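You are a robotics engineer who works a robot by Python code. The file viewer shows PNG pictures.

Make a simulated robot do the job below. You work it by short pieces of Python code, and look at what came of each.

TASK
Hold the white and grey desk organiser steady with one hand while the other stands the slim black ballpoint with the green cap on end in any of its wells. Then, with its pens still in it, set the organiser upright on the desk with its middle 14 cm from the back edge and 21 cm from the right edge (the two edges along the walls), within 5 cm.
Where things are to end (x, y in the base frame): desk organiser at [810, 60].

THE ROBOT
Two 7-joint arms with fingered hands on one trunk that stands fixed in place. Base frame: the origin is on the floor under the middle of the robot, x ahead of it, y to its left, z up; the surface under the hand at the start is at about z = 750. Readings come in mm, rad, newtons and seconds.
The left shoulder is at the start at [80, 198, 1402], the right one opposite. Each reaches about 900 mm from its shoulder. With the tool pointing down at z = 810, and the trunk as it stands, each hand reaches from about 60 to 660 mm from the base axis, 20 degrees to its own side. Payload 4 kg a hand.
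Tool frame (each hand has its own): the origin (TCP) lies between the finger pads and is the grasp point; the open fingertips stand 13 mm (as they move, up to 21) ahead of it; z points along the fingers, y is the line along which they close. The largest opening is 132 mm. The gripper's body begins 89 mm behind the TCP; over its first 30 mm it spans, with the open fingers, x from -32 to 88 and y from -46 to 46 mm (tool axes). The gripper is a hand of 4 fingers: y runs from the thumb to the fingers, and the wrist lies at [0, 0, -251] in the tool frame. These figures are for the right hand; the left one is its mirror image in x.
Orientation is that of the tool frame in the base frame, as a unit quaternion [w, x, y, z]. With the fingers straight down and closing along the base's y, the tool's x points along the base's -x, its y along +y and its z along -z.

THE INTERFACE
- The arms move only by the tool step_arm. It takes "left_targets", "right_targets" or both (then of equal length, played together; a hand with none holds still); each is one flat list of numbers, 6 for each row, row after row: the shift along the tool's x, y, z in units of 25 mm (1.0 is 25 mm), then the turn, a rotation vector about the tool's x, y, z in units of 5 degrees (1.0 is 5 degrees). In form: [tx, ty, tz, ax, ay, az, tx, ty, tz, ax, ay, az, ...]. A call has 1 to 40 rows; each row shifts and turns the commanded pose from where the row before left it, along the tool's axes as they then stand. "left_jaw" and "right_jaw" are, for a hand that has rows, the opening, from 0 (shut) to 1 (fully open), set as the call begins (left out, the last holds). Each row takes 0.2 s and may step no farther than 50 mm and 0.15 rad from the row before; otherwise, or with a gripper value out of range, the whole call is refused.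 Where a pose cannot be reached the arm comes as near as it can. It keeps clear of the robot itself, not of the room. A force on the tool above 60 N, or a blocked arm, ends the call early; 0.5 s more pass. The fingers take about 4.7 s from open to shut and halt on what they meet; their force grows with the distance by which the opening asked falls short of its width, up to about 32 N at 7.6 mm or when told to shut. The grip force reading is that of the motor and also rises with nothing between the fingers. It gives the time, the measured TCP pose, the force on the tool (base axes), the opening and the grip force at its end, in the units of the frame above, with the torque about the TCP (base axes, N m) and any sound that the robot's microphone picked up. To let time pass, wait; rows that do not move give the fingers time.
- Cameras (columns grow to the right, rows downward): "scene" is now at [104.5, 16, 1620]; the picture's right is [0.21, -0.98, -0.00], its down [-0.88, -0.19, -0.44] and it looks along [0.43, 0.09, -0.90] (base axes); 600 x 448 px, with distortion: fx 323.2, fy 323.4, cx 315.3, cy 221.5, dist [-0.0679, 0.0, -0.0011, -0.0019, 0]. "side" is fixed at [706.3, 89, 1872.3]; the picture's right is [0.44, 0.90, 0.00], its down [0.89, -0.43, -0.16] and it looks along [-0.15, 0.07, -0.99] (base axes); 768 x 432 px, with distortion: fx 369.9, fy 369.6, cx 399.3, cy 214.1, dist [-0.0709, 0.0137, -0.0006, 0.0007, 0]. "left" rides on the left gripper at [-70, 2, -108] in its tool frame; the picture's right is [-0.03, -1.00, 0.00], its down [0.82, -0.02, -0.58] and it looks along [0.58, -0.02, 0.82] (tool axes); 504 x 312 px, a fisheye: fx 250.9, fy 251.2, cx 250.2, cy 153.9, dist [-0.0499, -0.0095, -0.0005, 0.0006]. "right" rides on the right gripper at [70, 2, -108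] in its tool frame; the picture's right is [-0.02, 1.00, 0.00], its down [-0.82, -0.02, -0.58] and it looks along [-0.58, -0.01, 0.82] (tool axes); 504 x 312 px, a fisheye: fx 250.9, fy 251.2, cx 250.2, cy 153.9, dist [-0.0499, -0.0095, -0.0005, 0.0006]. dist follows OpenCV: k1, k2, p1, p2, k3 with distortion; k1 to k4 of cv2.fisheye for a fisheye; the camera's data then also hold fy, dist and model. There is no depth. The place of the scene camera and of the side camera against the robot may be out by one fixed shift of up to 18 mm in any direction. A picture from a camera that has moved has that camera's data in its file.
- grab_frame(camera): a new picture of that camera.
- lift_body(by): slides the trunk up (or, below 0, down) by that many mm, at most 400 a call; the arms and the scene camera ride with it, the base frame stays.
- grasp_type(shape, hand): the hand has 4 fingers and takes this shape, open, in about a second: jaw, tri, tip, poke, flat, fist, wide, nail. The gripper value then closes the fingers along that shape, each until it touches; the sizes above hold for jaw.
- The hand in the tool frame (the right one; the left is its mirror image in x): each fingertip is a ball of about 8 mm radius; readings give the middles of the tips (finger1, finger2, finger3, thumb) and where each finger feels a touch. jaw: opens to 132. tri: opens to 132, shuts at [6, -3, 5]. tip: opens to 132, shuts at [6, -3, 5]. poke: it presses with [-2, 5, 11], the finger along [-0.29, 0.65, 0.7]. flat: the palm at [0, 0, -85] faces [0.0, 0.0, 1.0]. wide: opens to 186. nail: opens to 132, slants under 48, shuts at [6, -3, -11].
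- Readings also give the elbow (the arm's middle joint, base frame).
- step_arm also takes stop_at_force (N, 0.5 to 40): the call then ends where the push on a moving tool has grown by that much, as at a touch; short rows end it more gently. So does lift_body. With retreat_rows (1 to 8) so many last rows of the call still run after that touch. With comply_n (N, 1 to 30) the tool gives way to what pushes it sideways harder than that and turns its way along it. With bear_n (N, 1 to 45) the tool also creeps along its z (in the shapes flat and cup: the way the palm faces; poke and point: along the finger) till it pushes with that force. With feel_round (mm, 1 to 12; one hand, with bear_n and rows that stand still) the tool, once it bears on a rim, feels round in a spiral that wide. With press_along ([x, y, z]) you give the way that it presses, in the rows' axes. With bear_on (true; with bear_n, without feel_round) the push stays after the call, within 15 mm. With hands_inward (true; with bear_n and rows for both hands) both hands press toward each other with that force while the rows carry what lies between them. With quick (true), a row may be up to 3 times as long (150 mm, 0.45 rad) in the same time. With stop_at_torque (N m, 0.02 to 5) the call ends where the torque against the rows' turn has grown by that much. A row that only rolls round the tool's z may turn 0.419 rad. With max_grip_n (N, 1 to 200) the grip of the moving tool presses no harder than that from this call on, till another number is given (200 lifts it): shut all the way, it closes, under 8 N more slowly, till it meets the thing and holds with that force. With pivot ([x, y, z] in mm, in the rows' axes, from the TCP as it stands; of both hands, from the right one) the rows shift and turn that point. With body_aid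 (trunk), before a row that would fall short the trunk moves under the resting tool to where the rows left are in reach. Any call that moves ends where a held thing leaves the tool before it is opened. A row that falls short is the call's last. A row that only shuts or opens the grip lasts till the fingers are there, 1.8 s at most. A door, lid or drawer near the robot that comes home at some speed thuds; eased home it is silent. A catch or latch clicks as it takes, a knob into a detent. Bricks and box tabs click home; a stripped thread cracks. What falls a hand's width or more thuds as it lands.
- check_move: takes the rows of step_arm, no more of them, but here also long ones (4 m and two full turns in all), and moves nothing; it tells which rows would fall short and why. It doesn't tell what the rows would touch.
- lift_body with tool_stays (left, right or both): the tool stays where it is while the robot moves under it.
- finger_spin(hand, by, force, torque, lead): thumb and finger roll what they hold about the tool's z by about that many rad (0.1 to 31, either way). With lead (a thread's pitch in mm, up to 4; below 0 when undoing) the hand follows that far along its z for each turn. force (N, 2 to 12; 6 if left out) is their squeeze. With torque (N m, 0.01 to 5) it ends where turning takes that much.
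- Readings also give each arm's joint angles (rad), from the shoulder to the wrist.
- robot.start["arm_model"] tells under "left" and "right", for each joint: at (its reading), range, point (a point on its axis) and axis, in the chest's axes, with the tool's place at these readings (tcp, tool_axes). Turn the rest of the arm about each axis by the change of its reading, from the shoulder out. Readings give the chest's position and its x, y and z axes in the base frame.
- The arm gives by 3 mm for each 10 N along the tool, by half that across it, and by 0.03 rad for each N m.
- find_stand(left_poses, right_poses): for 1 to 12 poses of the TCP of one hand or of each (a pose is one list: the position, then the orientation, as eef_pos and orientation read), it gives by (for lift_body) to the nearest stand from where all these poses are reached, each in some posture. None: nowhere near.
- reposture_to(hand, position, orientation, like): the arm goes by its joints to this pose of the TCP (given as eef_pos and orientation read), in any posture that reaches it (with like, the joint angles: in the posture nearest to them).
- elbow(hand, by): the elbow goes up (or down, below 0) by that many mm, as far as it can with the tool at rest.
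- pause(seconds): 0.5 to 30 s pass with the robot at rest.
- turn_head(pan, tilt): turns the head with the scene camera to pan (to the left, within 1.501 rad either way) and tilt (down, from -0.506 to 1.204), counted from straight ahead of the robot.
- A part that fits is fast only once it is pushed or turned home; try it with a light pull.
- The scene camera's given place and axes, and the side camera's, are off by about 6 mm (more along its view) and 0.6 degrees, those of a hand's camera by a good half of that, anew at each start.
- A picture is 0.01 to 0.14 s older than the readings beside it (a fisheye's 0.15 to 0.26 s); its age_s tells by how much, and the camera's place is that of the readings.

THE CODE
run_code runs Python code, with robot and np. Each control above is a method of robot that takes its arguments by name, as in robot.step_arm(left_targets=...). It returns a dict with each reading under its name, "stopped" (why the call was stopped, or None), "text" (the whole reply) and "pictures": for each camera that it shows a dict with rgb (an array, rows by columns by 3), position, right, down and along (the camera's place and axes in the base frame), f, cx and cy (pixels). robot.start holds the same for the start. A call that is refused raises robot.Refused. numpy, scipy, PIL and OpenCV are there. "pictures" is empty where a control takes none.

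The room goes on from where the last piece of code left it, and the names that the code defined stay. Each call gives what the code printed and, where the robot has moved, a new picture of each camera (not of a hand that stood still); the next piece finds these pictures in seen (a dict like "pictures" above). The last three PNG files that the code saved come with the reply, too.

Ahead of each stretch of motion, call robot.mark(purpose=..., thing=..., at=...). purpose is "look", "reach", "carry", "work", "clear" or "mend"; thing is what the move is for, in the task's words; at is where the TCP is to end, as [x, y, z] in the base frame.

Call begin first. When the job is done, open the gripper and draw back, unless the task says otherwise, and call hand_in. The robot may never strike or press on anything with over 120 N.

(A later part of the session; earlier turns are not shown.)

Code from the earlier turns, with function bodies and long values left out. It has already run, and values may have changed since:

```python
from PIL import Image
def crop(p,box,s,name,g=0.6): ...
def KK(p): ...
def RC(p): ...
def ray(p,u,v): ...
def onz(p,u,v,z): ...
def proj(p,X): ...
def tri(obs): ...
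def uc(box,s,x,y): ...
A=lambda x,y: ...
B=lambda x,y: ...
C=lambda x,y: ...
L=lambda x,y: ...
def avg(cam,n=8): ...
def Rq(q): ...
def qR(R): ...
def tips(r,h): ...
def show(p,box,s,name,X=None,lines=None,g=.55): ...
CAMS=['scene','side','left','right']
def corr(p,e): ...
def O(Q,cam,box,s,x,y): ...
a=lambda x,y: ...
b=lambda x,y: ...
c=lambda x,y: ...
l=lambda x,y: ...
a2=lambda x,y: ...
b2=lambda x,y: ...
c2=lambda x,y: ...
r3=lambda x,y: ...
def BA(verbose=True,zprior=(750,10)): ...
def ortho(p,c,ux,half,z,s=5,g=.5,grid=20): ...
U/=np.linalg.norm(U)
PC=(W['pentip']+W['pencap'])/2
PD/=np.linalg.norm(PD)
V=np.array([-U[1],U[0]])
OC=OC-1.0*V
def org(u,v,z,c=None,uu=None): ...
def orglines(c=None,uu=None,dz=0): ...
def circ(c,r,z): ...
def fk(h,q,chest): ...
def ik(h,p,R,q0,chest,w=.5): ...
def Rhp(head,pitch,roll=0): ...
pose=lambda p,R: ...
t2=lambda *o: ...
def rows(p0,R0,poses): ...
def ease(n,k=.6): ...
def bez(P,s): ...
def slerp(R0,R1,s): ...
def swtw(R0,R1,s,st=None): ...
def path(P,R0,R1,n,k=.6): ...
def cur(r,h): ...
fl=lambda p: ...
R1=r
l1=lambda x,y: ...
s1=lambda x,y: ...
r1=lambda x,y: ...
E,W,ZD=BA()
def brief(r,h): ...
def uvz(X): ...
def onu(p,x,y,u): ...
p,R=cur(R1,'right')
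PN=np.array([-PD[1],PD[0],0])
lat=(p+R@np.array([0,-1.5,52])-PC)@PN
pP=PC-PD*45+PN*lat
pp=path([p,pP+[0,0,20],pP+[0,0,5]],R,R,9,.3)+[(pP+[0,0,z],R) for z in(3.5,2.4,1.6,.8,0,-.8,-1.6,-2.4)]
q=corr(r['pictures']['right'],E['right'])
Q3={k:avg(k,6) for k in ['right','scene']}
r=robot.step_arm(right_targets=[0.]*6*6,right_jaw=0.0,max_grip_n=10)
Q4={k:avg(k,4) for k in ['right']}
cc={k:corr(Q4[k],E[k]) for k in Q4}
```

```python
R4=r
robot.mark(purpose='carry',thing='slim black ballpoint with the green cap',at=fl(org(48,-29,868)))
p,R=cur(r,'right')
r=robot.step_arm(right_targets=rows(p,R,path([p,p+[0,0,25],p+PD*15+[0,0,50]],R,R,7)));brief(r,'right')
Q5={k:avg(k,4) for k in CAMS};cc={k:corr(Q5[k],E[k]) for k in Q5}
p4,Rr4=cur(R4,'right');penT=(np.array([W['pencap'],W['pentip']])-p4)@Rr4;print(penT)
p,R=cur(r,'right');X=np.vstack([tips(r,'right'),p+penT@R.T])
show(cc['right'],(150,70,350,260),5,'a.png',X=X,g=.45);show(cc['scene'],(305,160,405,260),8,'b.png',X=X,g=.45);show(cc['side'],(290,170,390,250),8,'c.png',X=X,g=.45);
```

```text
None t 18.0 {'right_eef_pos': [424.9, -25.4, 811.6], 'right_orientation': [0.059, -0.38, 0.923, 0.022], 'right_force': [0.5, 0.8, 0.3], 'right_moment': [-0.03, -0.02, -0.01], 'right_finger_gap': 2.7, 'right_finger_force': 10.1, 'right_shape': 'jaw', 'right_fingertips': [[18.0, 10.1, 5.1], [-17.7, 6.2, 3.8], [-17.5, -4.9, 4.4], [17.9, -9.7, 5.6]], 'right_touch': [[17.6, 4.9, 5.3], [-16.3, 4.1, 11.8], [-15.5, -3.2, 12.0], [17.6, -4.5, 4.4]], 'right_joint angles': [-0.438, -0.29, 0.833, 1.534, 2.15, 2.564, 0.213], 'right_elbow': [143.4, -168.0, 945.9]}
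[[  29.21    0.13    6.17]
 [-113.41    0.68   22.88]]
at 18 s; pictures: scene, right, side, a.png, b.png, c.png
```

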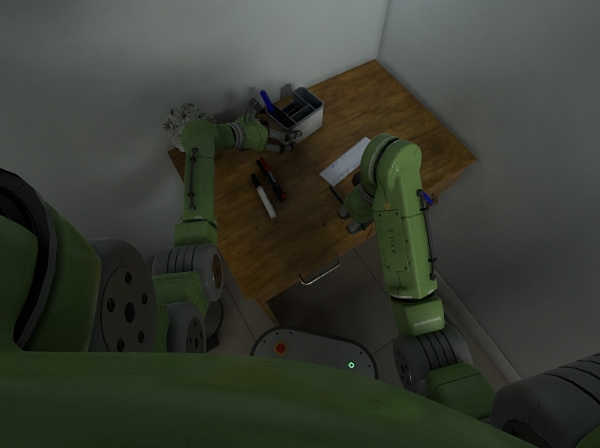

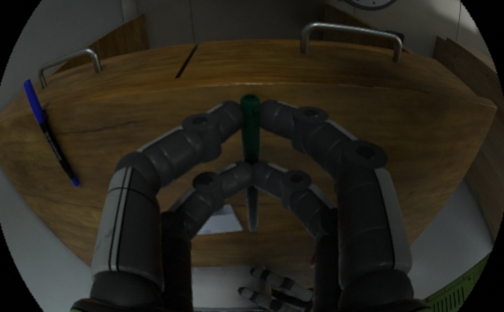

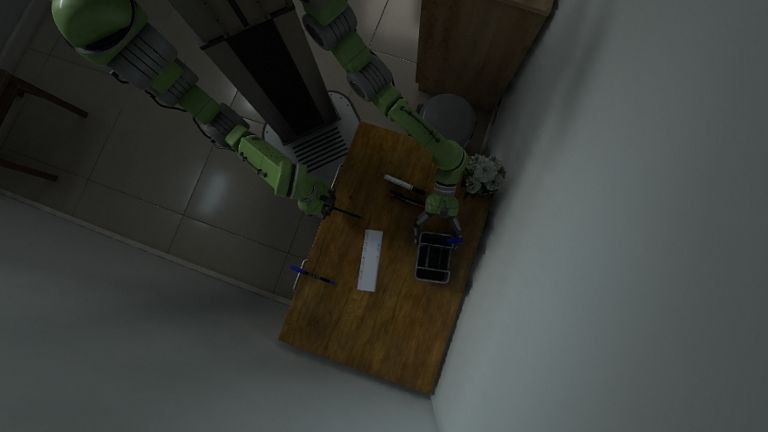

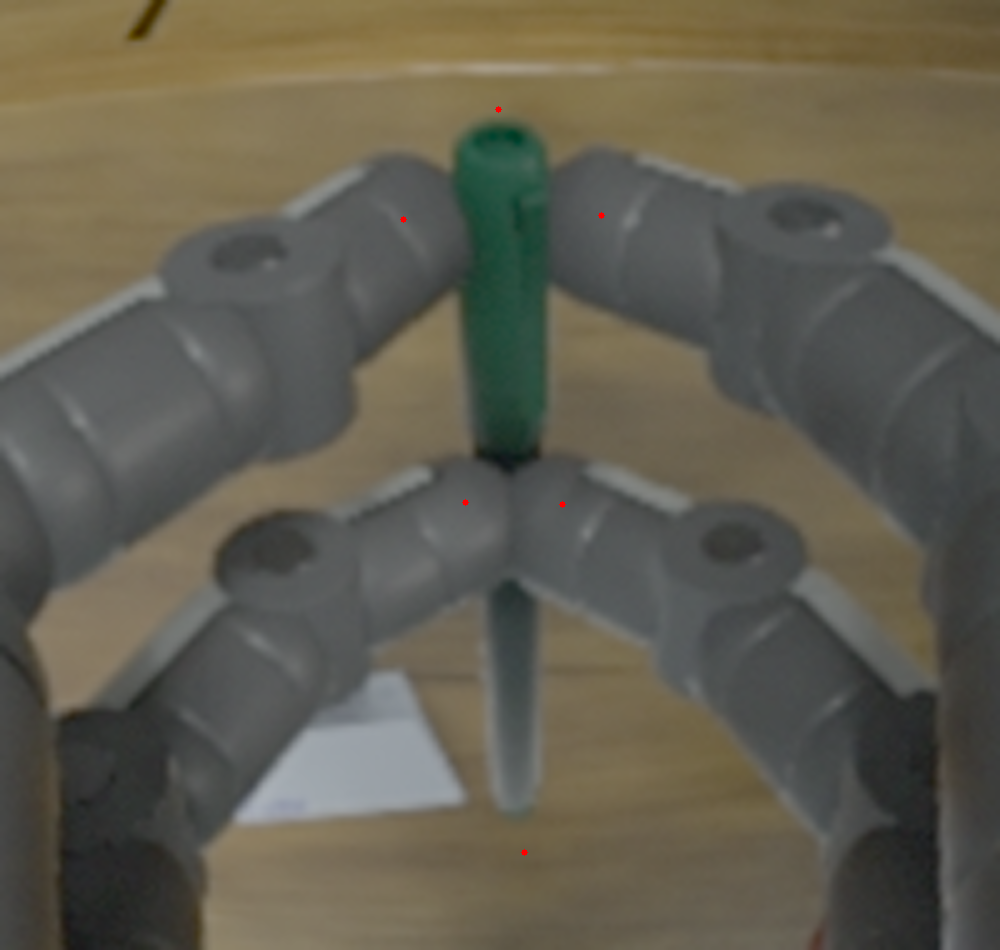

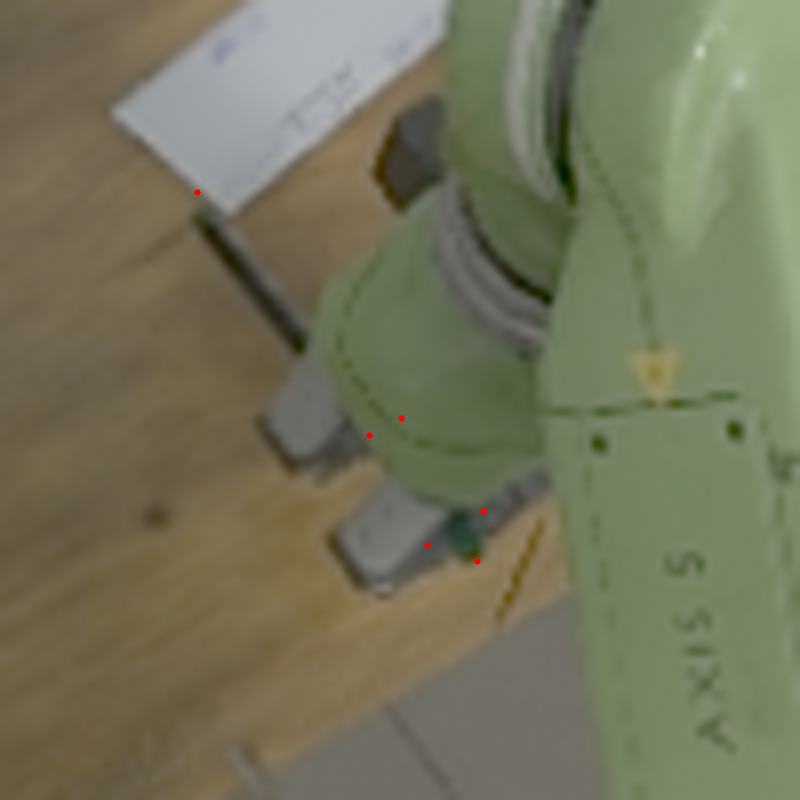

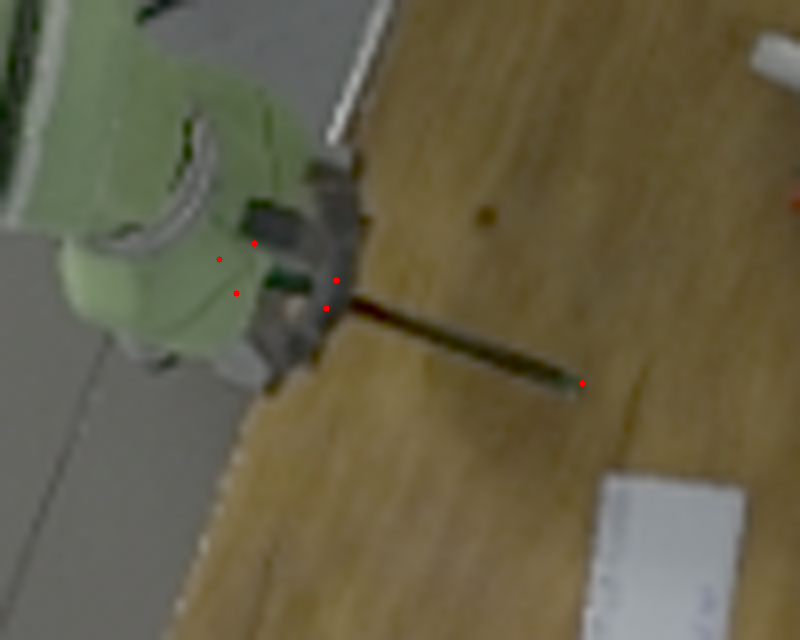

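```python
def tailT(q,p,R,x,y,L=132):
    o,d=ray(q,x,y);o=(o-p)@R;d=d@R;c0=np.array([18,0,5.]);bq=d@(o-c0);t=-bq+np.sqrt(bq*bq-((o-c0)@(o-c0)-L*L));return o+t*d
print('before',tailT(corr(Q4['right'],E['right']),p4,Rr4,*uc((150,70),6,624,1030)),penT[1])
TT=tailT(cc['right'],p,R,*uc((150,70),5,515,808));print('now',TT)
X,e=tri([(cc['right'],*uc((150,70),5,515,808)),(cc['scene'],*uc((305,160),8,198,212)),(cc['side'],*uc((290,170),8,582,386))]);print((X-p)@R,e)
TT=(TT+(X-p)@R)/2
ang=np.degrees(np.arctan2(TT[2]-5,18-TT[0]));print(ang)
RI=Rhp(15,ang,180);pH=org(48,-29,852)-RI@TT;print(pH)
n=22;cp=[(bez([p,p+[25,0,130],[600,30,1000],pH],s),swtw(R,RI,s)) for s in ease(n,.7)]
pl,Rl=cur(r,'left');LP=pl+np.array([[-80,0,-108],[0,0,-110],[-18,-62,-50],[0,0,-180],[0,0,-251]])@Rl.T
for pp_,RR in cp:
    t=pp_+RR@TT;print(pp_.round(),uvz(t)[0].round(),np.linalg.norm(LP-t,axis=1).min().round())
rw=np.array(rows(p,R,cp)).reshape(-1,6);print(np.linalg.norm(rw[:,:3],axis=1).max()*25,np.radians(np.linalg.norm(rw[:,3:],axis=1).max()*5))
print(robot.check_move(right_targets=rows(p,R,cp+[(pH-[0,0,50],RI),(pH-[0,0,102],RI)]))['text'])
```

```text
before [-113.04    0.52   20.9 ] [-113.41    0.68   22.88]
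now [-111.3    -0.73   31.57]
[-111.2     0.19   31.98] [1.0, 0.7, 0.5]
11.704156416862041
[718.69 136.3  967.38]
[426. -25. 818.] [ -92. -220.  803.] 160.0
[429. -25. 828.] [ -97. -217.  816.] 156.0
[433. -24. 840.] [-103. -213.  830.] 153.0
[438. -23. 854.] [-110. -209.  847.] 151.0
[446. -21. 868.] [-117. -205.  863.] 151.0
[456. -18. 884.] [-124. -200.  879.] 153.0
[468. -14. 899.] [-129. -195.  892.] 155.0
[482.  -9. 914.] [-133. -190.  903.] 156.0
[499.  -2. 927.] [-133. -183.  909.] 154.0
[517.   6. 940.] [-131. -176.  912.] 149.0
[537.  16. 950.] [-124. -167.  912.] 140.0
[558.  26. 959.] [-113. -156.  908.] 127.0
[579.  38. 966.] [ -99. -144.  902.] 112.0
[600.  50. 971.] [ -82. -131.  894.] 96.0
[621.  63. 975.] [ -63. -116.  886.] 83.0
[641.  76. 976.] [ -43. -101.  878.] 77.0
[660.  89. 976.] [-22. -85. 871.] 80.0
[677. 101. 975.] [ -3. -71. 865.] 91.0
[691. 113. 973.] [ 14. -57. 860.] 105.0
[703. 123. 971.] [ 29. -45. 856.] 119.0
[712. 131. 969.] [ 40. -36. 854.] 131.0
[719. 136. 967.] [ 48. -29. 852.] 140.0
25.34777597140595 0.180523827875063
every row is in reach
right fingertips at the last pose, as now bent (base frame): [[730.0, 128.0, 882.0], [721.0, 129.0, 847.0], [718.0, 140.0, 847.0], [725.0, 147.0, 882.0]]
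at 20 s; pictures: scene, side
```

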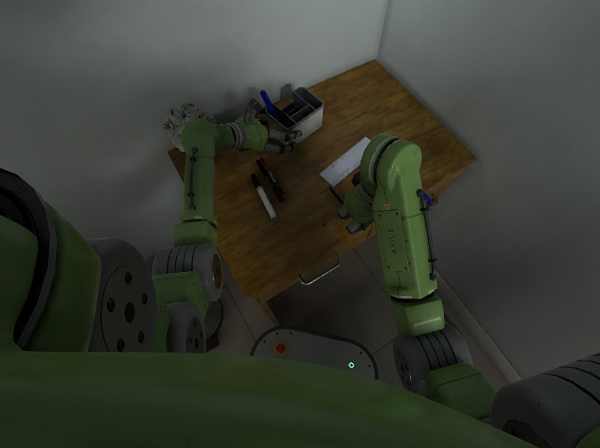

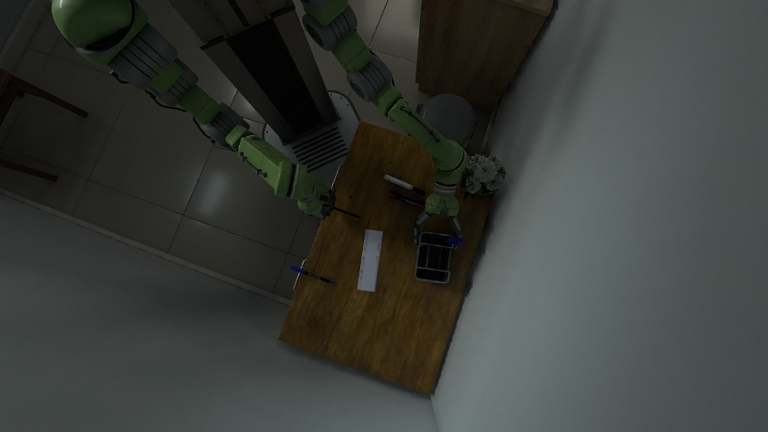

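```python
n=28;cp=[(bez([p,p+[25,0,130],[600,30,1000],pH],s),swtw(R,RI,s)) for s in ease(n,.7)]
r=robot.step_arm(right_targets=rows(p,R,cp));brief(r,'right');print(r['left_eef_pos'],r['left_finger_force'],r['left_force'])
R6=r;Q6={k:avg(k,5) for k in CAMS};cc={k:corr(Q6[k],E[k]) for k in Q6}
p,R=cur(r,'right');X=np.vstack([tips(r,'right'),p+R@TT,org(48,-29,830)]);OL=orglines(OC-U*1,dz=-1.5)
print(uvz(p+R@TT))
show(cc['right'],(130,70,400,312),4,'a.png',X=X,lines=OL,g=.45);show(cc['scene'],(255,50,355,150),9,'b.png',X=X,lines=OL,g=.45);show(cc['side'],(385,215,475,305),9,'c.png',X=X,g=.45);
```

```text
None t 26.2 {'right_eef_pos': [719.4, 135.8, 966.9], 'right_orientation': [-0.081, 0.77, 0.1, 0.624], 'right_force': [-0.3, -0.1, 0.6], 'right_moment': [0.01, -0.03, 0.03], 'right_finger_gap': 2.7, 'right_finger_force': 10.0, 'right_shape': 'jaw', 'right_fingertips': [[18.0, 10.1, 5.1], [-17.7, 6.2, 3.8], [-17.5, -4.9, 4.4], [17.9, -9.7, 5.6]], 'right_touch': [[17.7, 3.9, 4.9], None, None, [18.2, -4.0, 5.3]], 'right_joint angles': [-0.593, 0.255, 0.459, 1.154, 2.36, 0.702, -1.164], 'right_elbow': [228.4, -97.7, 964.2]}
[661.1, 218.8, 787.4] 22.2 [0.5, 0.1, 0.3]
[[ 48.56 -29.43 851.48]]
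at 26 s; pictures: scene, right, side, a.png, b.png, c.png
```

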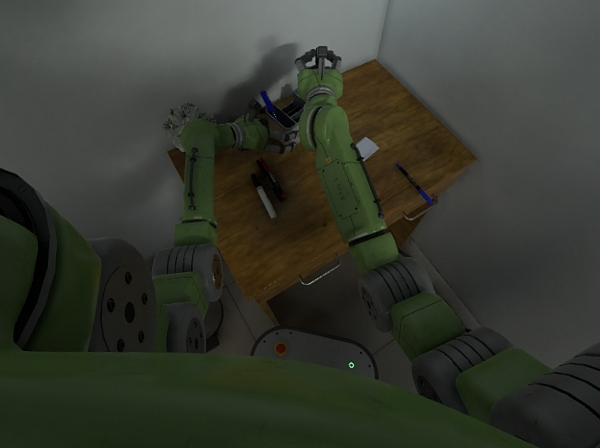

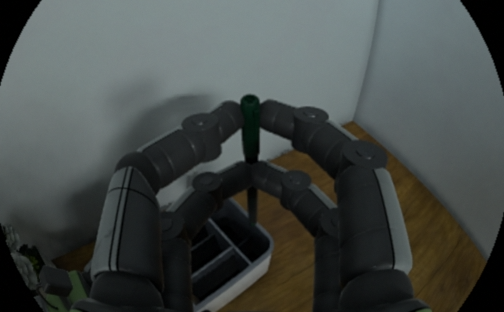

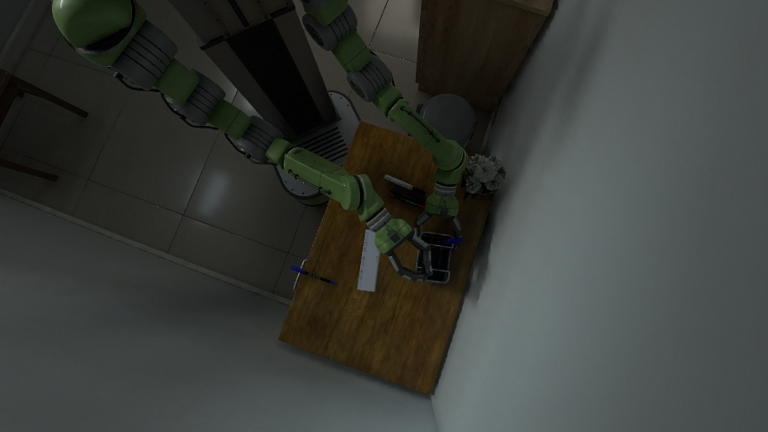

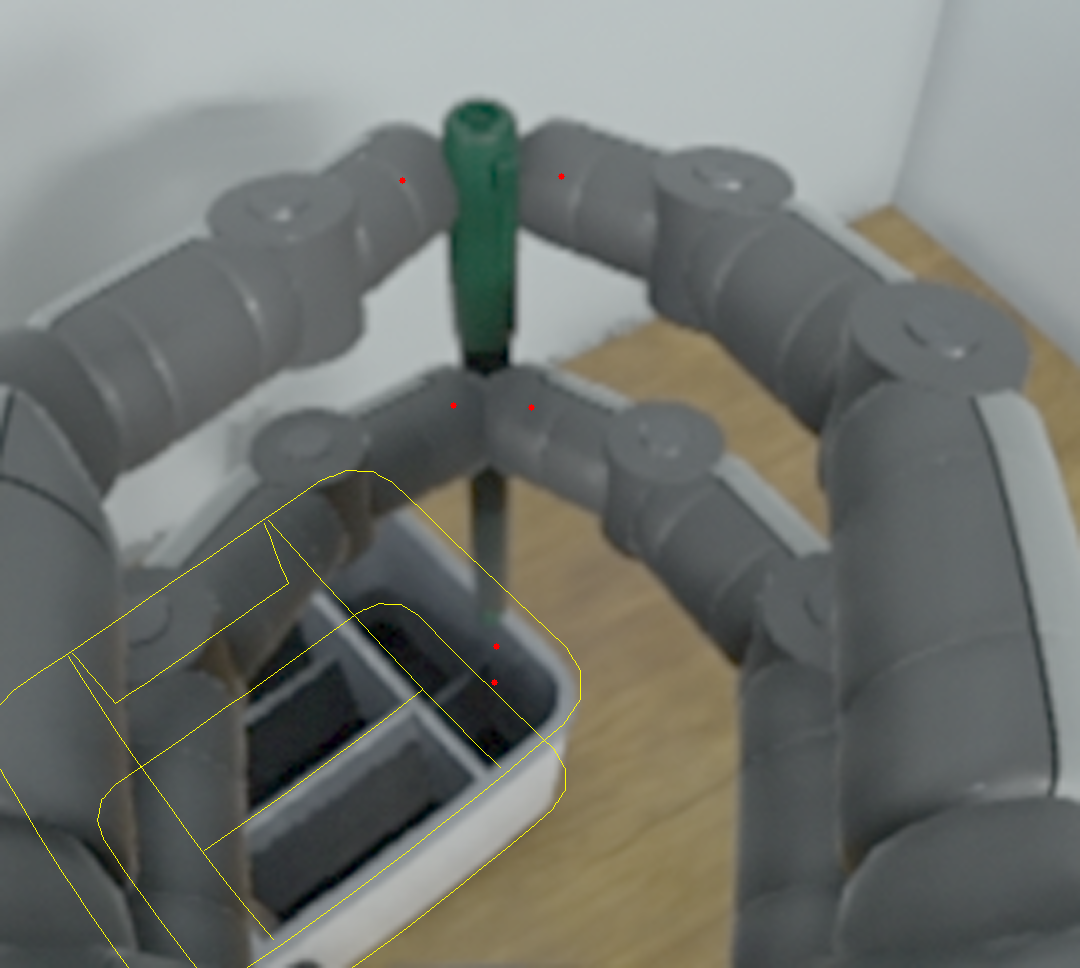

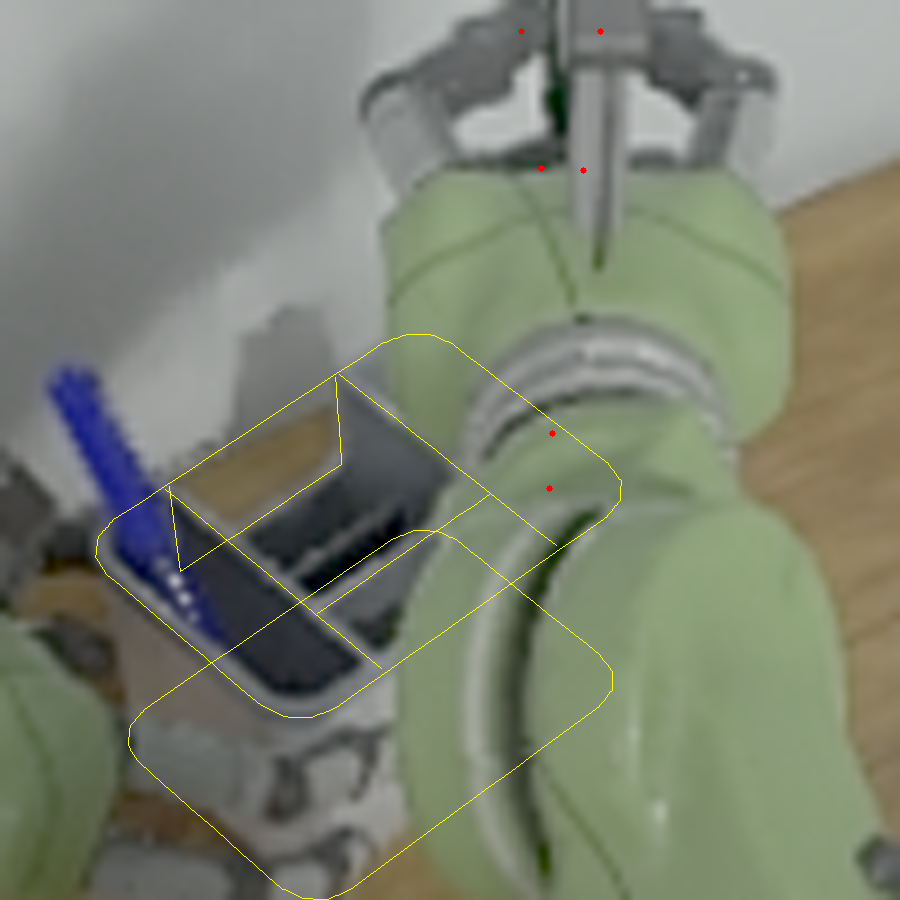

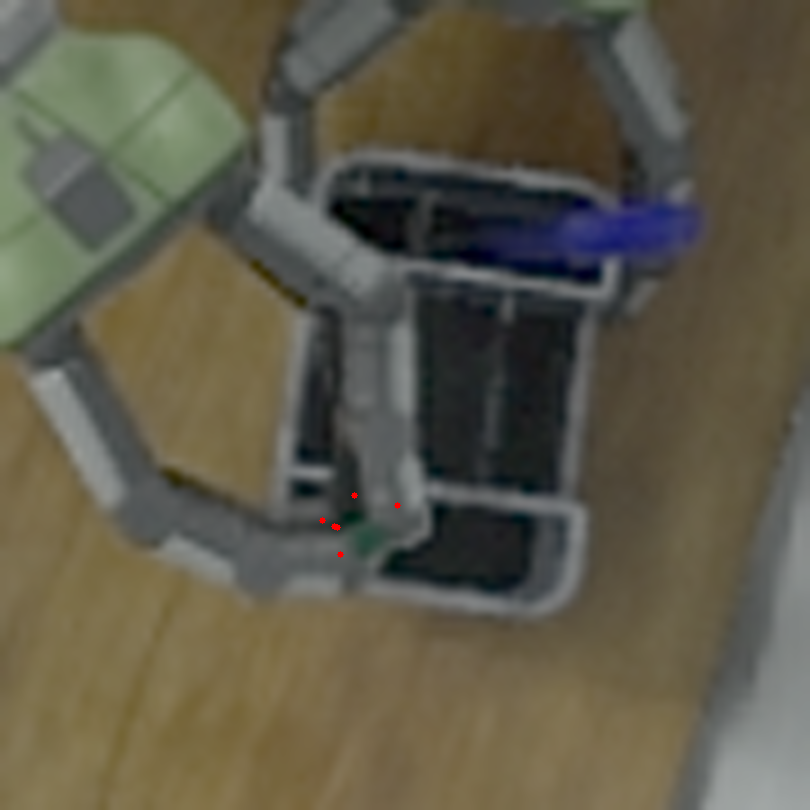

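```python
show(cc['right'],(195,180,290,280),11,'a.png',g=.4)
q=cc['right'];u6=lambda x,y:uc((130,70),4,x,y)
TT=tailT(q,p,R,*u6(491,620));print(TT,np.degrees(np.arctan2(TT[2]-5,18-TT[0])),'tail',uvz(p+R@TT),'pinch',uvz(p+R@[18,0,5]))
for nm,x,y,z in[('oB',486,782,830.5),('oF',417,703,830.5),('right wall inner',520,647,830.5),('right wall inner2',420,548,830.5),('front inner',525,742,830.5),('low div',452,689,797),('cBR',888,204,750)]: print(nm,uvz(onz(q,*u6(x,y),z)))
print(uvz(W['cBR']))
print('cap by side',uvz(onz(cc['side'],*uc((385,215),9,368,538),993)),'by reading',uvz(p+R@[28,0,2.5]))
Image.fromarray(np.hstack([ortho(q,OC,U,80,830.5,5,g=.4,grid=10),ortho(cc['side'],OC,U,80,830.5,5,g=.4,grid=10)])).save('b.png')
```

```text
[-109.75   -1.23   38.2 ] 14.569783262437086 tail [[ 52.19 -23.84 851.62]] pinch [[ 49.15 -29.16 983.47]]
oB [[ 28.52 -47.76 830.5 ]]
oF [[ 29.93 -20.96 830.5 ]]
right wall inner [[ 59.06 -26.43 830.5 ]]
right wall inner2 [[ 59.4   13.04 830.5 ]]
front inner [[ 42.34 -46.29 830.5 ]]
low div [[ 46.57 -12.09 797.  ]]
cBR [[383.35  41.93 750.  ]]
[[391.32  45.73 749.66]]
cap by side [[ 51.81 -29.62 993.  ]] by reading [[ 48.9  -29.44 993.77]]
at 26 s; pictures: a.png, b.png
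```

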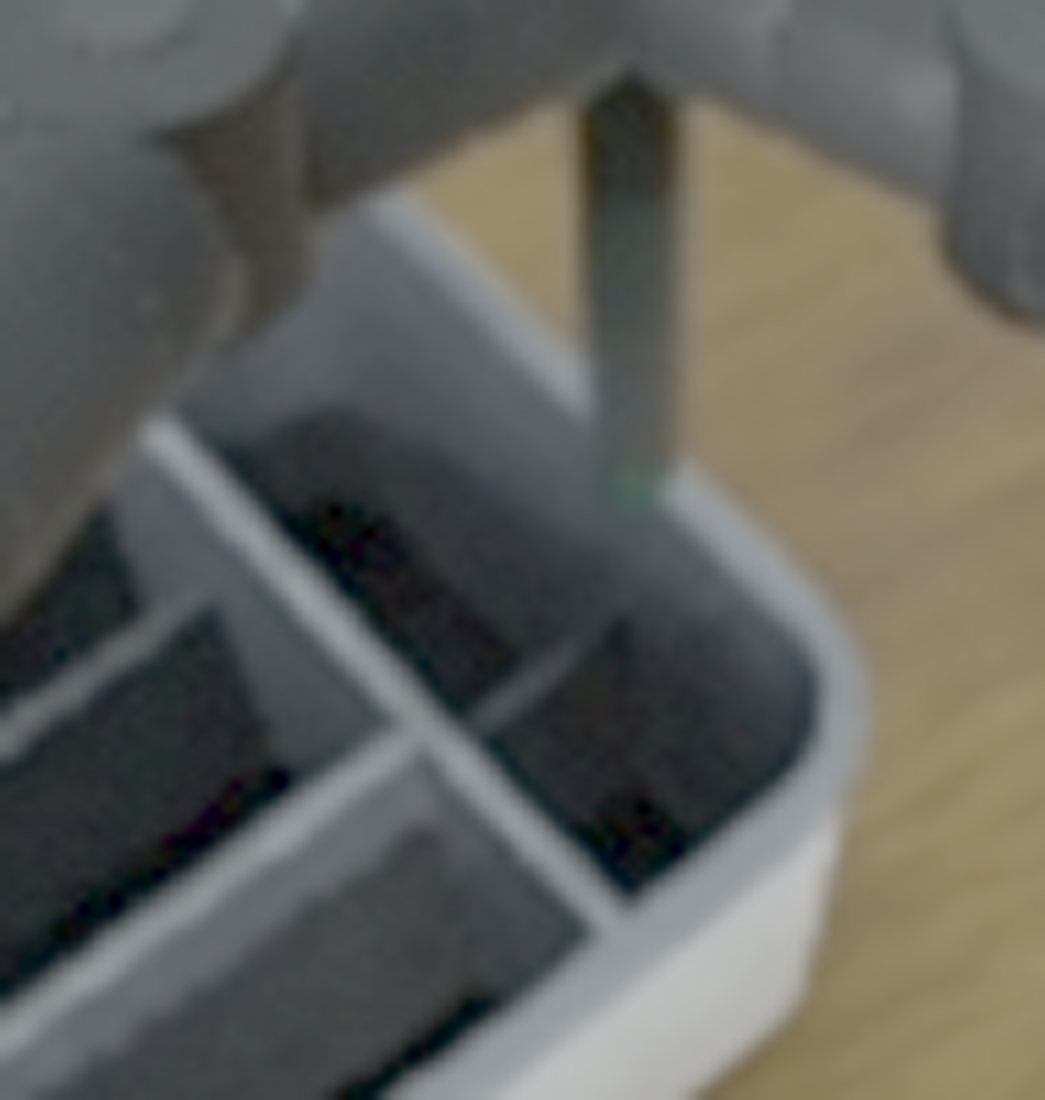

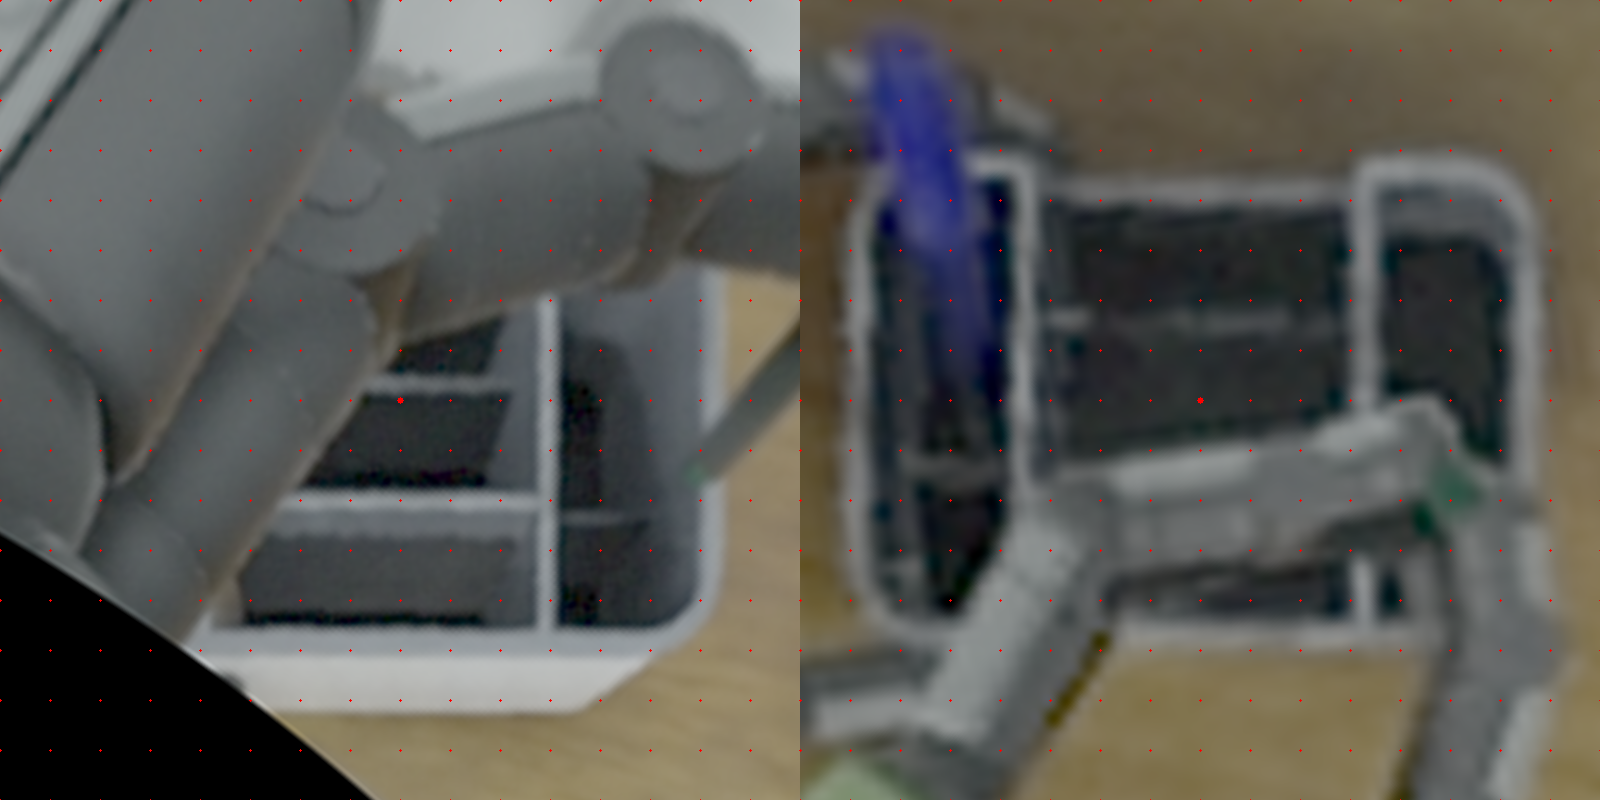

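```python
p,R=cur(R6,'right');sh=np.r_[-7*U-4.7*V,0]
pp=[(p+sh*s-[0,0,d],R) for s,d in[(.3,2),(.65,5.5),(.9,10),(1,15)]]+[(p+sh-[0,0,d],R) for d in list(np.arange(20,91,5))+[93,95,96.5,98,99.2,100.4,101.6,102.8,104]]
print(robot.check_move(right_targets=rows(p,R,pp))['text'])
r=robot.step_arm(right_targets=rows(p,R,pp),stop_at_force=1.5);brief(r,'right');print(r['left_eef_pos'],r['left_finger_force'],r['left_force'])
R7=r;Q7={k:avg(k,4) for k in CAMS};cc={k:corr(Q7[k],E[k]) for k in Q7}
p,R=cur(r,'right');print('tail',uvz(p+R@TT));X=np.vstack([tips(r,'right'),p+R@TT])
show(cc['right'],(130,70,400,312),4,'a.png',X=X,g=.4);show(cc['left'],(20,0,440,260),3,'b.png',g=.4);show(cc['side'],(385,215,475,305),9,'c.png',g=.45);
```

```text
every row is in reach
right fingertips at the last pose, as now bent (base frame): [[721.0, 128.0, 880.0], [712.0, 129.0, 845.0], [709.0, 140.0, 845.0], [716.0, 147.0, 880.0]]
stopped in row 27 (right hand): the force on the tool changed by as much as was asked; the commanded pose now lies on the row's line, as far along as the tool got t 32.1 {'right_eef_pos': [712.0, 135.5, 867.9], 'right_orientation': [-0.082, 0.771, 0.1, 0.624], 'right_force': [0.4, -0.9, -0.3], 'right_moment': [0.0, 0.0, 0.02], 'right_finger_gap': 2.7, 'right_finger_force': 10.2, 'right_shape': 'jaw', 'right_fingertips': [[18.0, 10.1, 5.1], [-17.7, 6.2, 3.8], [-17.5, -4.9, 4.4], [19.4, -10.2, 5.4]], 'right_touch': [[17.9, 5.0, 5.3], None, None, [17.9, -3.9, 5.0]], 'right_joint angles': [-0.602, 0.311, 0.23, 1.066, 2.077, 0.487, -0.723], 'right_elbow': [218.3, -106.4, 945.1]}
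["stopped in row 27 (right hand): the force on the tool changed by as much as was asked; the commanded pose now lies on the row's line, as far along as the tool got"]
[661.0, 218.6, 787.3] 21.8 [-0.7, 0.0, 0.3]
tail [[ 45.98 -28.17 752.6 ]]
at 32 s; pictures: scene, right, side, a.png, b.png, c.png
```

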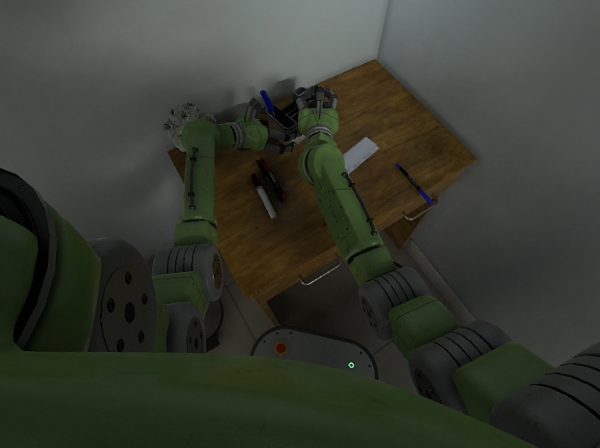

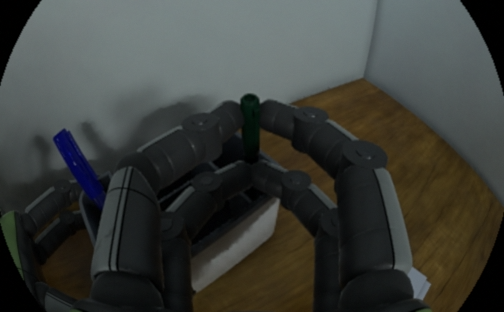

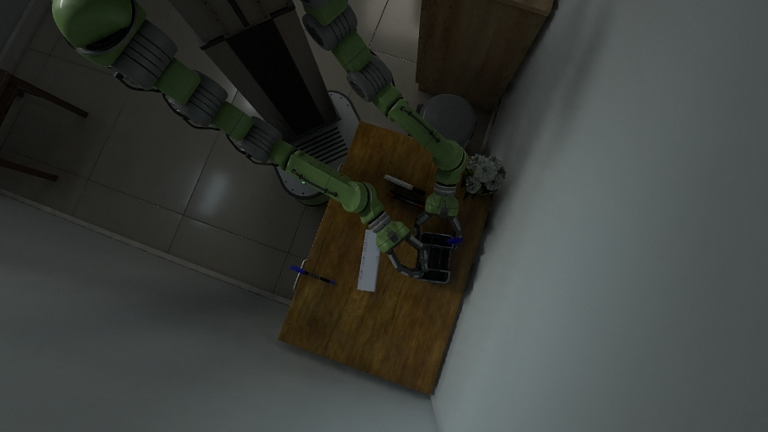

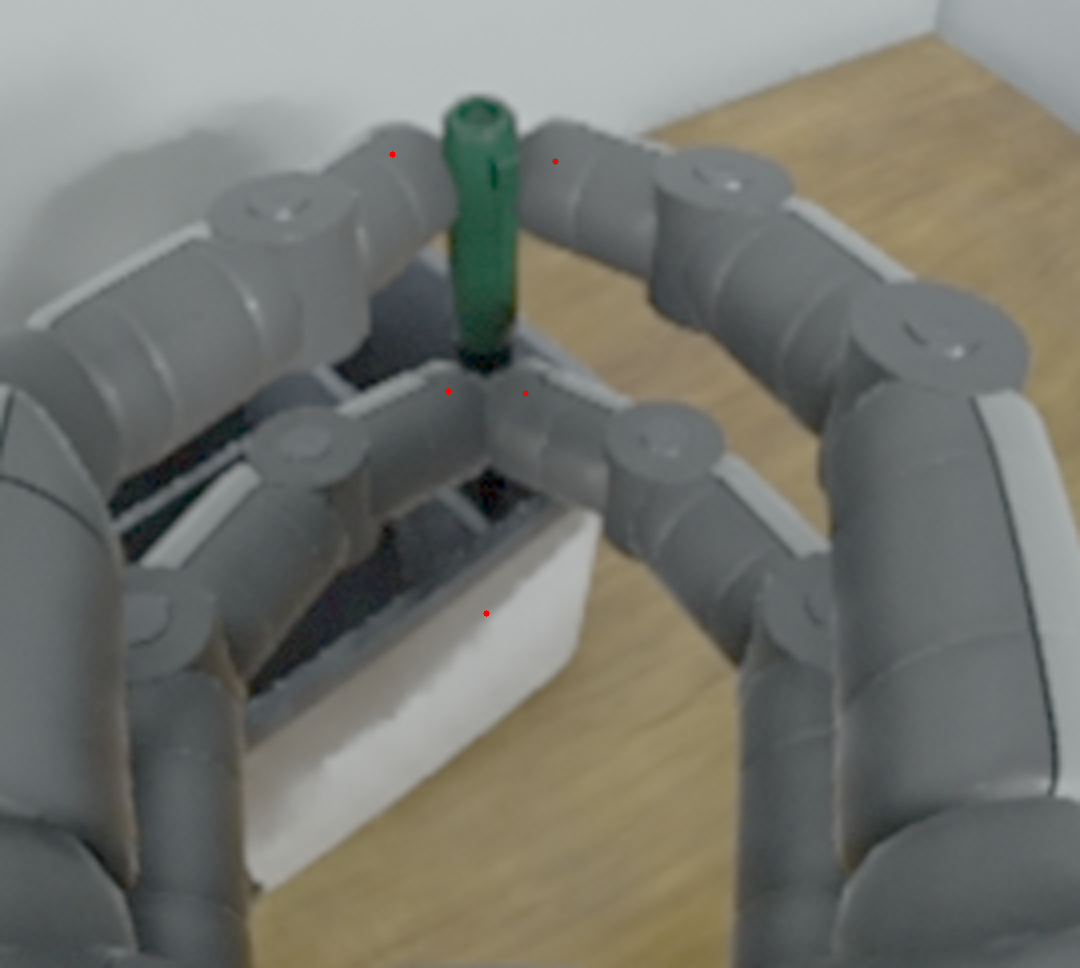

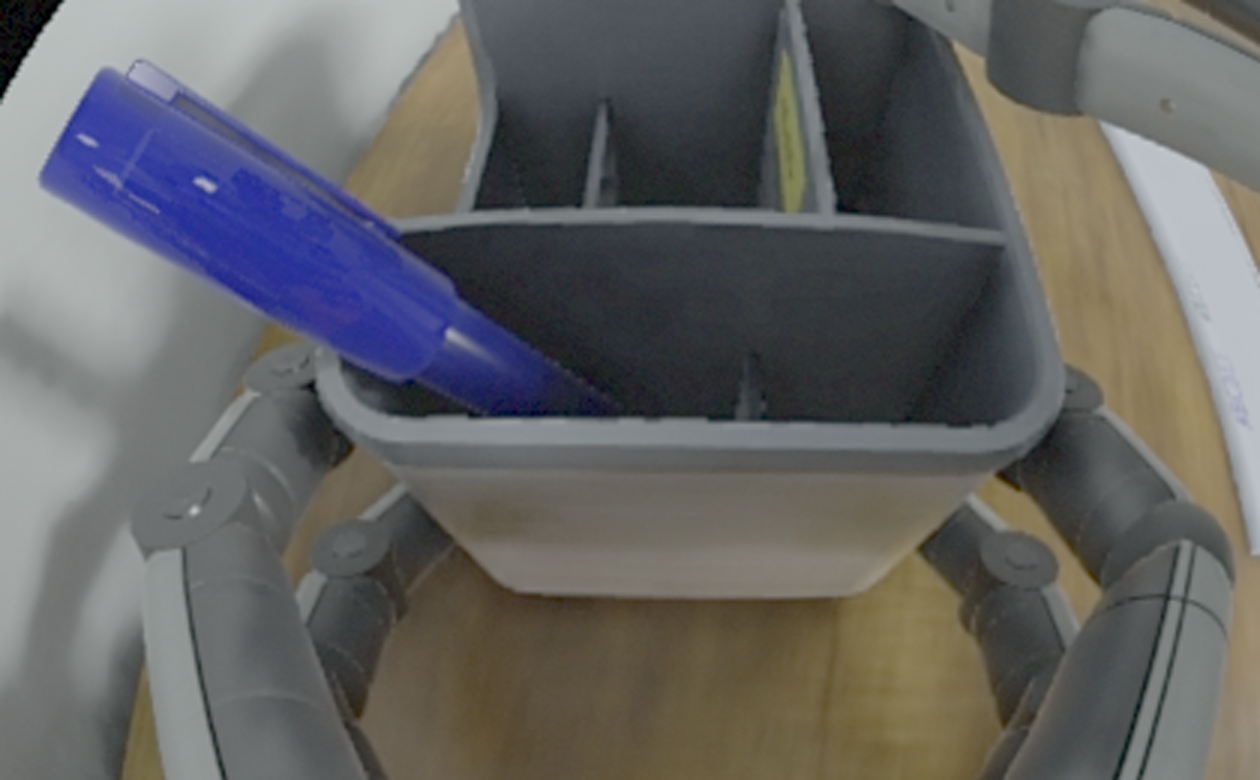

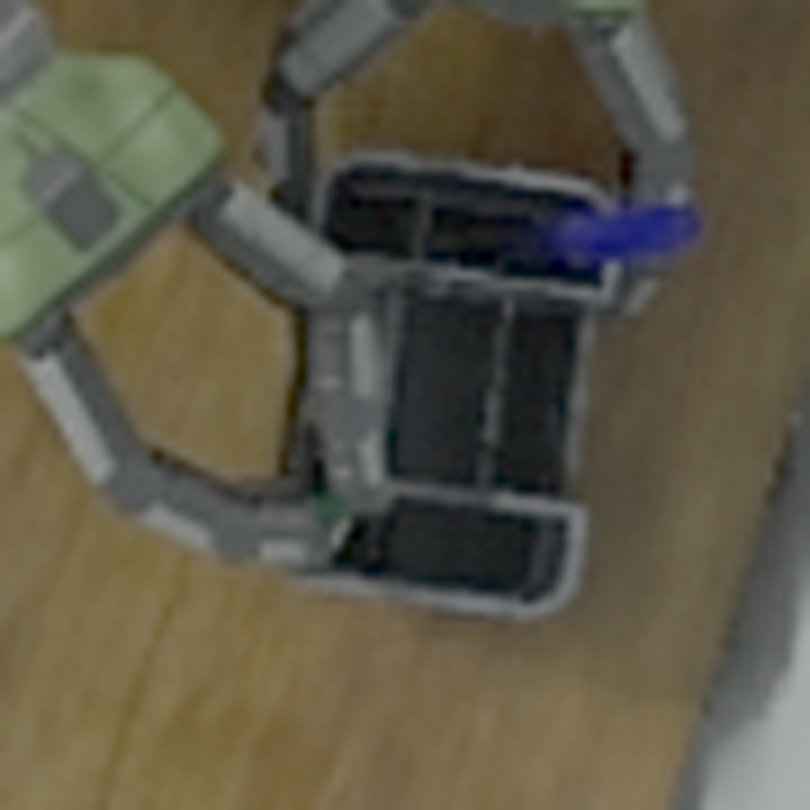

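```python
pOut=np.array([575.,10,925])
robot.mark(purpose='clear',thing='slim black ballpoint with the green cap',at=fl(pOut))
r=robot.step_arm(right_targets=[0.]*6*7,right_jaw=0.38);brief(r,'right');print(r['left_finger_force'])
R8=r;Q8={k:avg(k,4) for k in ['right','side']};cc={k:corr(Q8[k],E[k]) for k in Q8}
show(cc['right'],(100,50,400,312),3,'a.png',g=.4);show(cc['side'],(385,215,475,305),9,'c.png',g=.45);
```

```text
None t 34.9 {'right_eef_pos': [712.1, 135.5, 867.6], 'right_orientation': [-0.082, 0.771, 0.1, 0.623], 'right_force': [0.1, -0.8, -0.2], 'right_mean force': [0.0, 0.13, 0.23], 'right_moment': [0.02, 0.01, 0.01], 'right_finger_gap': 48.8, 'right_finger_force': 0.1, 'right_shape': 'jaw', 'right_fingertips': [[18.7, 32.9, 6.3], [-18.4, 33.0, 4.1], [-17.8, -32.3, 4.2], [18.9, -32.7, 4.9]], 'right_joint angles': [-0.602, 0.311, 0.23, 1.066, 2.077, 0.487, -0.723], 'right_elbow': [218.3, -106.4, 945.1]}
22.1
at 35 s; pictures: scene, right, side, a.png, c.png
```

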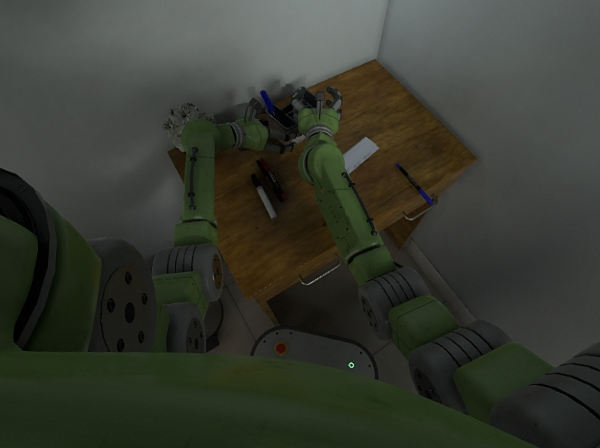

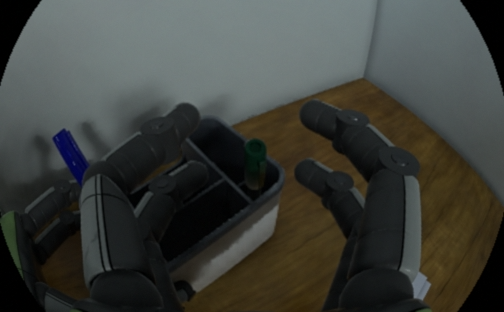

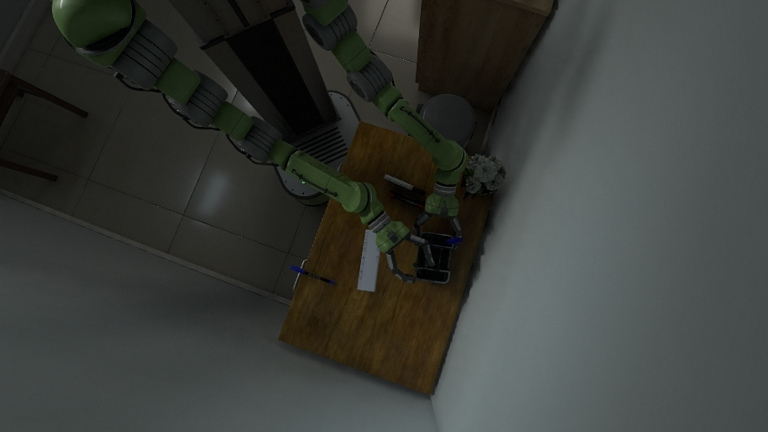

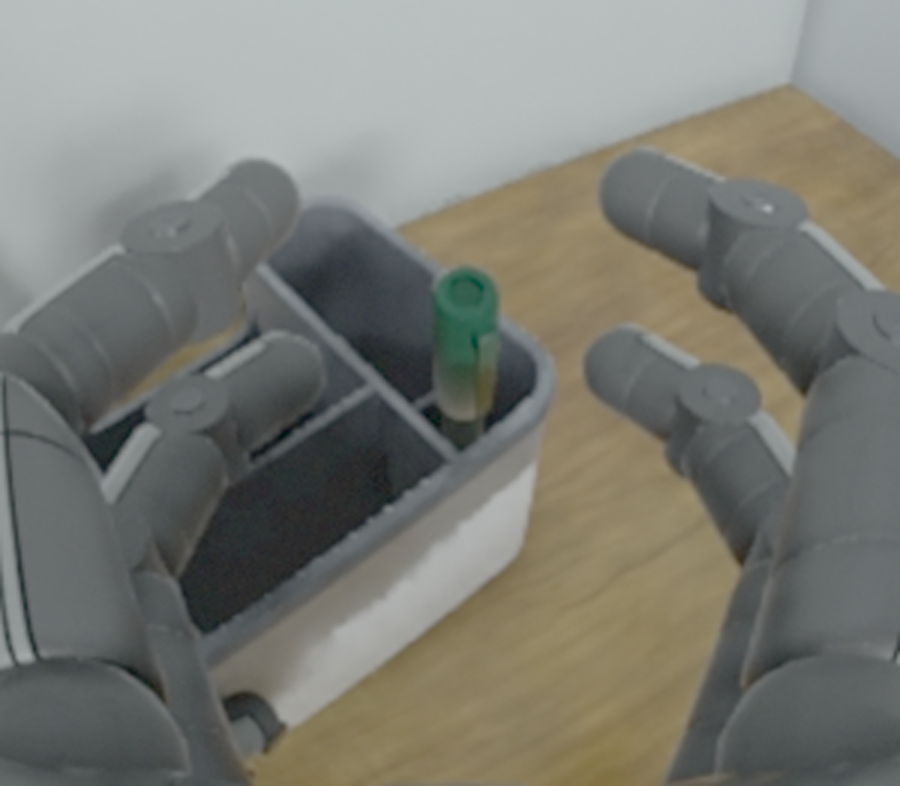

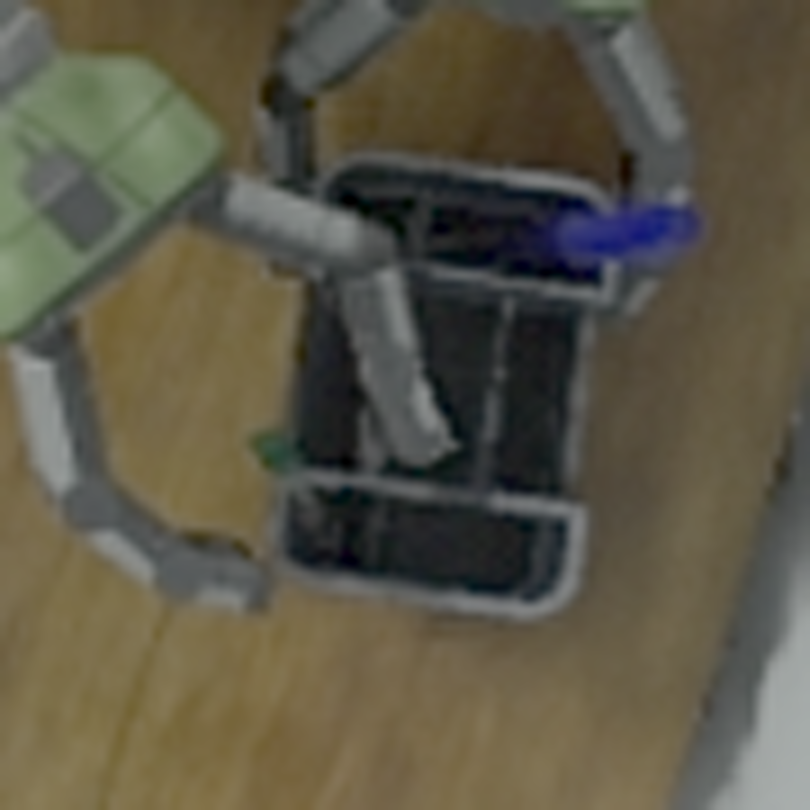

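```python
p,R=cur(r,'right');pp=path([p,p-110*R[:,2]+[0,0,10],pOut],R,R,10)
t=robot.check_move(right_targets=rows(p,R,pp))['text'];print(t)
if t.startswith('every'):
    r=robot.step_arm(right_targets=rows(p,R,pp));brief(r,'right')
    if not r['stopped']:
        Q9={k:avg(k,4) for k in CAMS};R9=r
        p,R=cur(r,'left');OCn=OC-U*1-V*.5;pL2=p+np.r_[np.array([809.5,60])-OCn,0];pLs=p.copy()
        robot.mark(purpose='carry',thing='white and grey desk organiser',at=fl(pL2))
        r=robot.step_arm(left_targets=rows(p,R,path([p,p+[0,0,14],p+(pL2-p)*.06+[0,0,22]],R,R,6)));brief(r,'left')
        Q10={k:avg(k,4) for k in CAMS};d=cur(r,'left')[0]-pLs
        Image.fromarray(np.hstack([show(Q9['left'],(20,0,440,260),2,None,g=.4),show(Q10['left'],(20,0,440,260),2,None,g=.4)])).save('a.png')
        Image.fromarray(np.hstack([show(corr(Q9['right'],E['right']),(20,60,260,240),4,None,g=.4,lines=orglines(OCn,dz=-1.5)),show(corr(Q10['right'],E['right']),(20,60,260,240),4,None,g=.4,lines=orglines(OCn+d[:2],dz=d[2]-1.5))])).save('b.png')
```

```text
every row is in reach
right fingertips at the last pose, as now bent (base frame): [[591.0, -20.0, 941.0], [583.0, -22.0, 906.0], [566.0, 42.0, 906.0], [573.0, 44.0, 943.0]]
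None t 37.4 {'right_eef_pos': [571.7, 9.4, 925.8], 'right_orientation': [-0.082, 0.771, 0.1, 0.623], 'right_force': [1.0, -0.9, 0.1], 'right_moment': [0.01, 0.01, -0.01], 'right_finger_gap': 49.0, 'right_finger_force': 0.0, 'right_shape': 'jaw', 'right_fingertips': [[18.7, 32.9, 6.3], [-18.4, 33.0, 4.1], [-17.8, -32.3, 4.2], [18.9, -32.7, 4.9]], 'right_joint angles': [-0.513, -0.452, 0.611, 1.719, 2.501, 0.668, -1.285], 'right_elbow': [70.2, -201.0, 922.3]}
None t 39.1 {'left_eef_pos': [667.8, 208.3, 809.3], 'left_orientation': [0.473, 0.257, 0.83, -0.146], 'left_force': [-0.4, -0.6, -1.7], 'left_moment': [0.08, 0.09, -0.01], 'left_finger_gap': 86.3, 'left_finger_force': 22.2, 'left_shape': 'jaw', 'left_fingertips': [[-17.9, 50.3, 4.9], [18.0, 50.0, 5.2], [18.2, -50.9, 5.2], [-18.1, -53.4, 4.8]], 'left_touch': [[-19.2, 47.1, 5.0], [17.5, 45.0, 7.3], [17.9, -46.7, 6.2], [-17.7, -48.1, 4.2]], 'left_joint angles': [0.316, -0.051, 0.695, 1.004, 1.241, -1.251, 0.789], 'left_elbow': [195.4, 236.4, 950.5]}
at 39 s; pictures: scene, right, left, side, a.png, b.png
```

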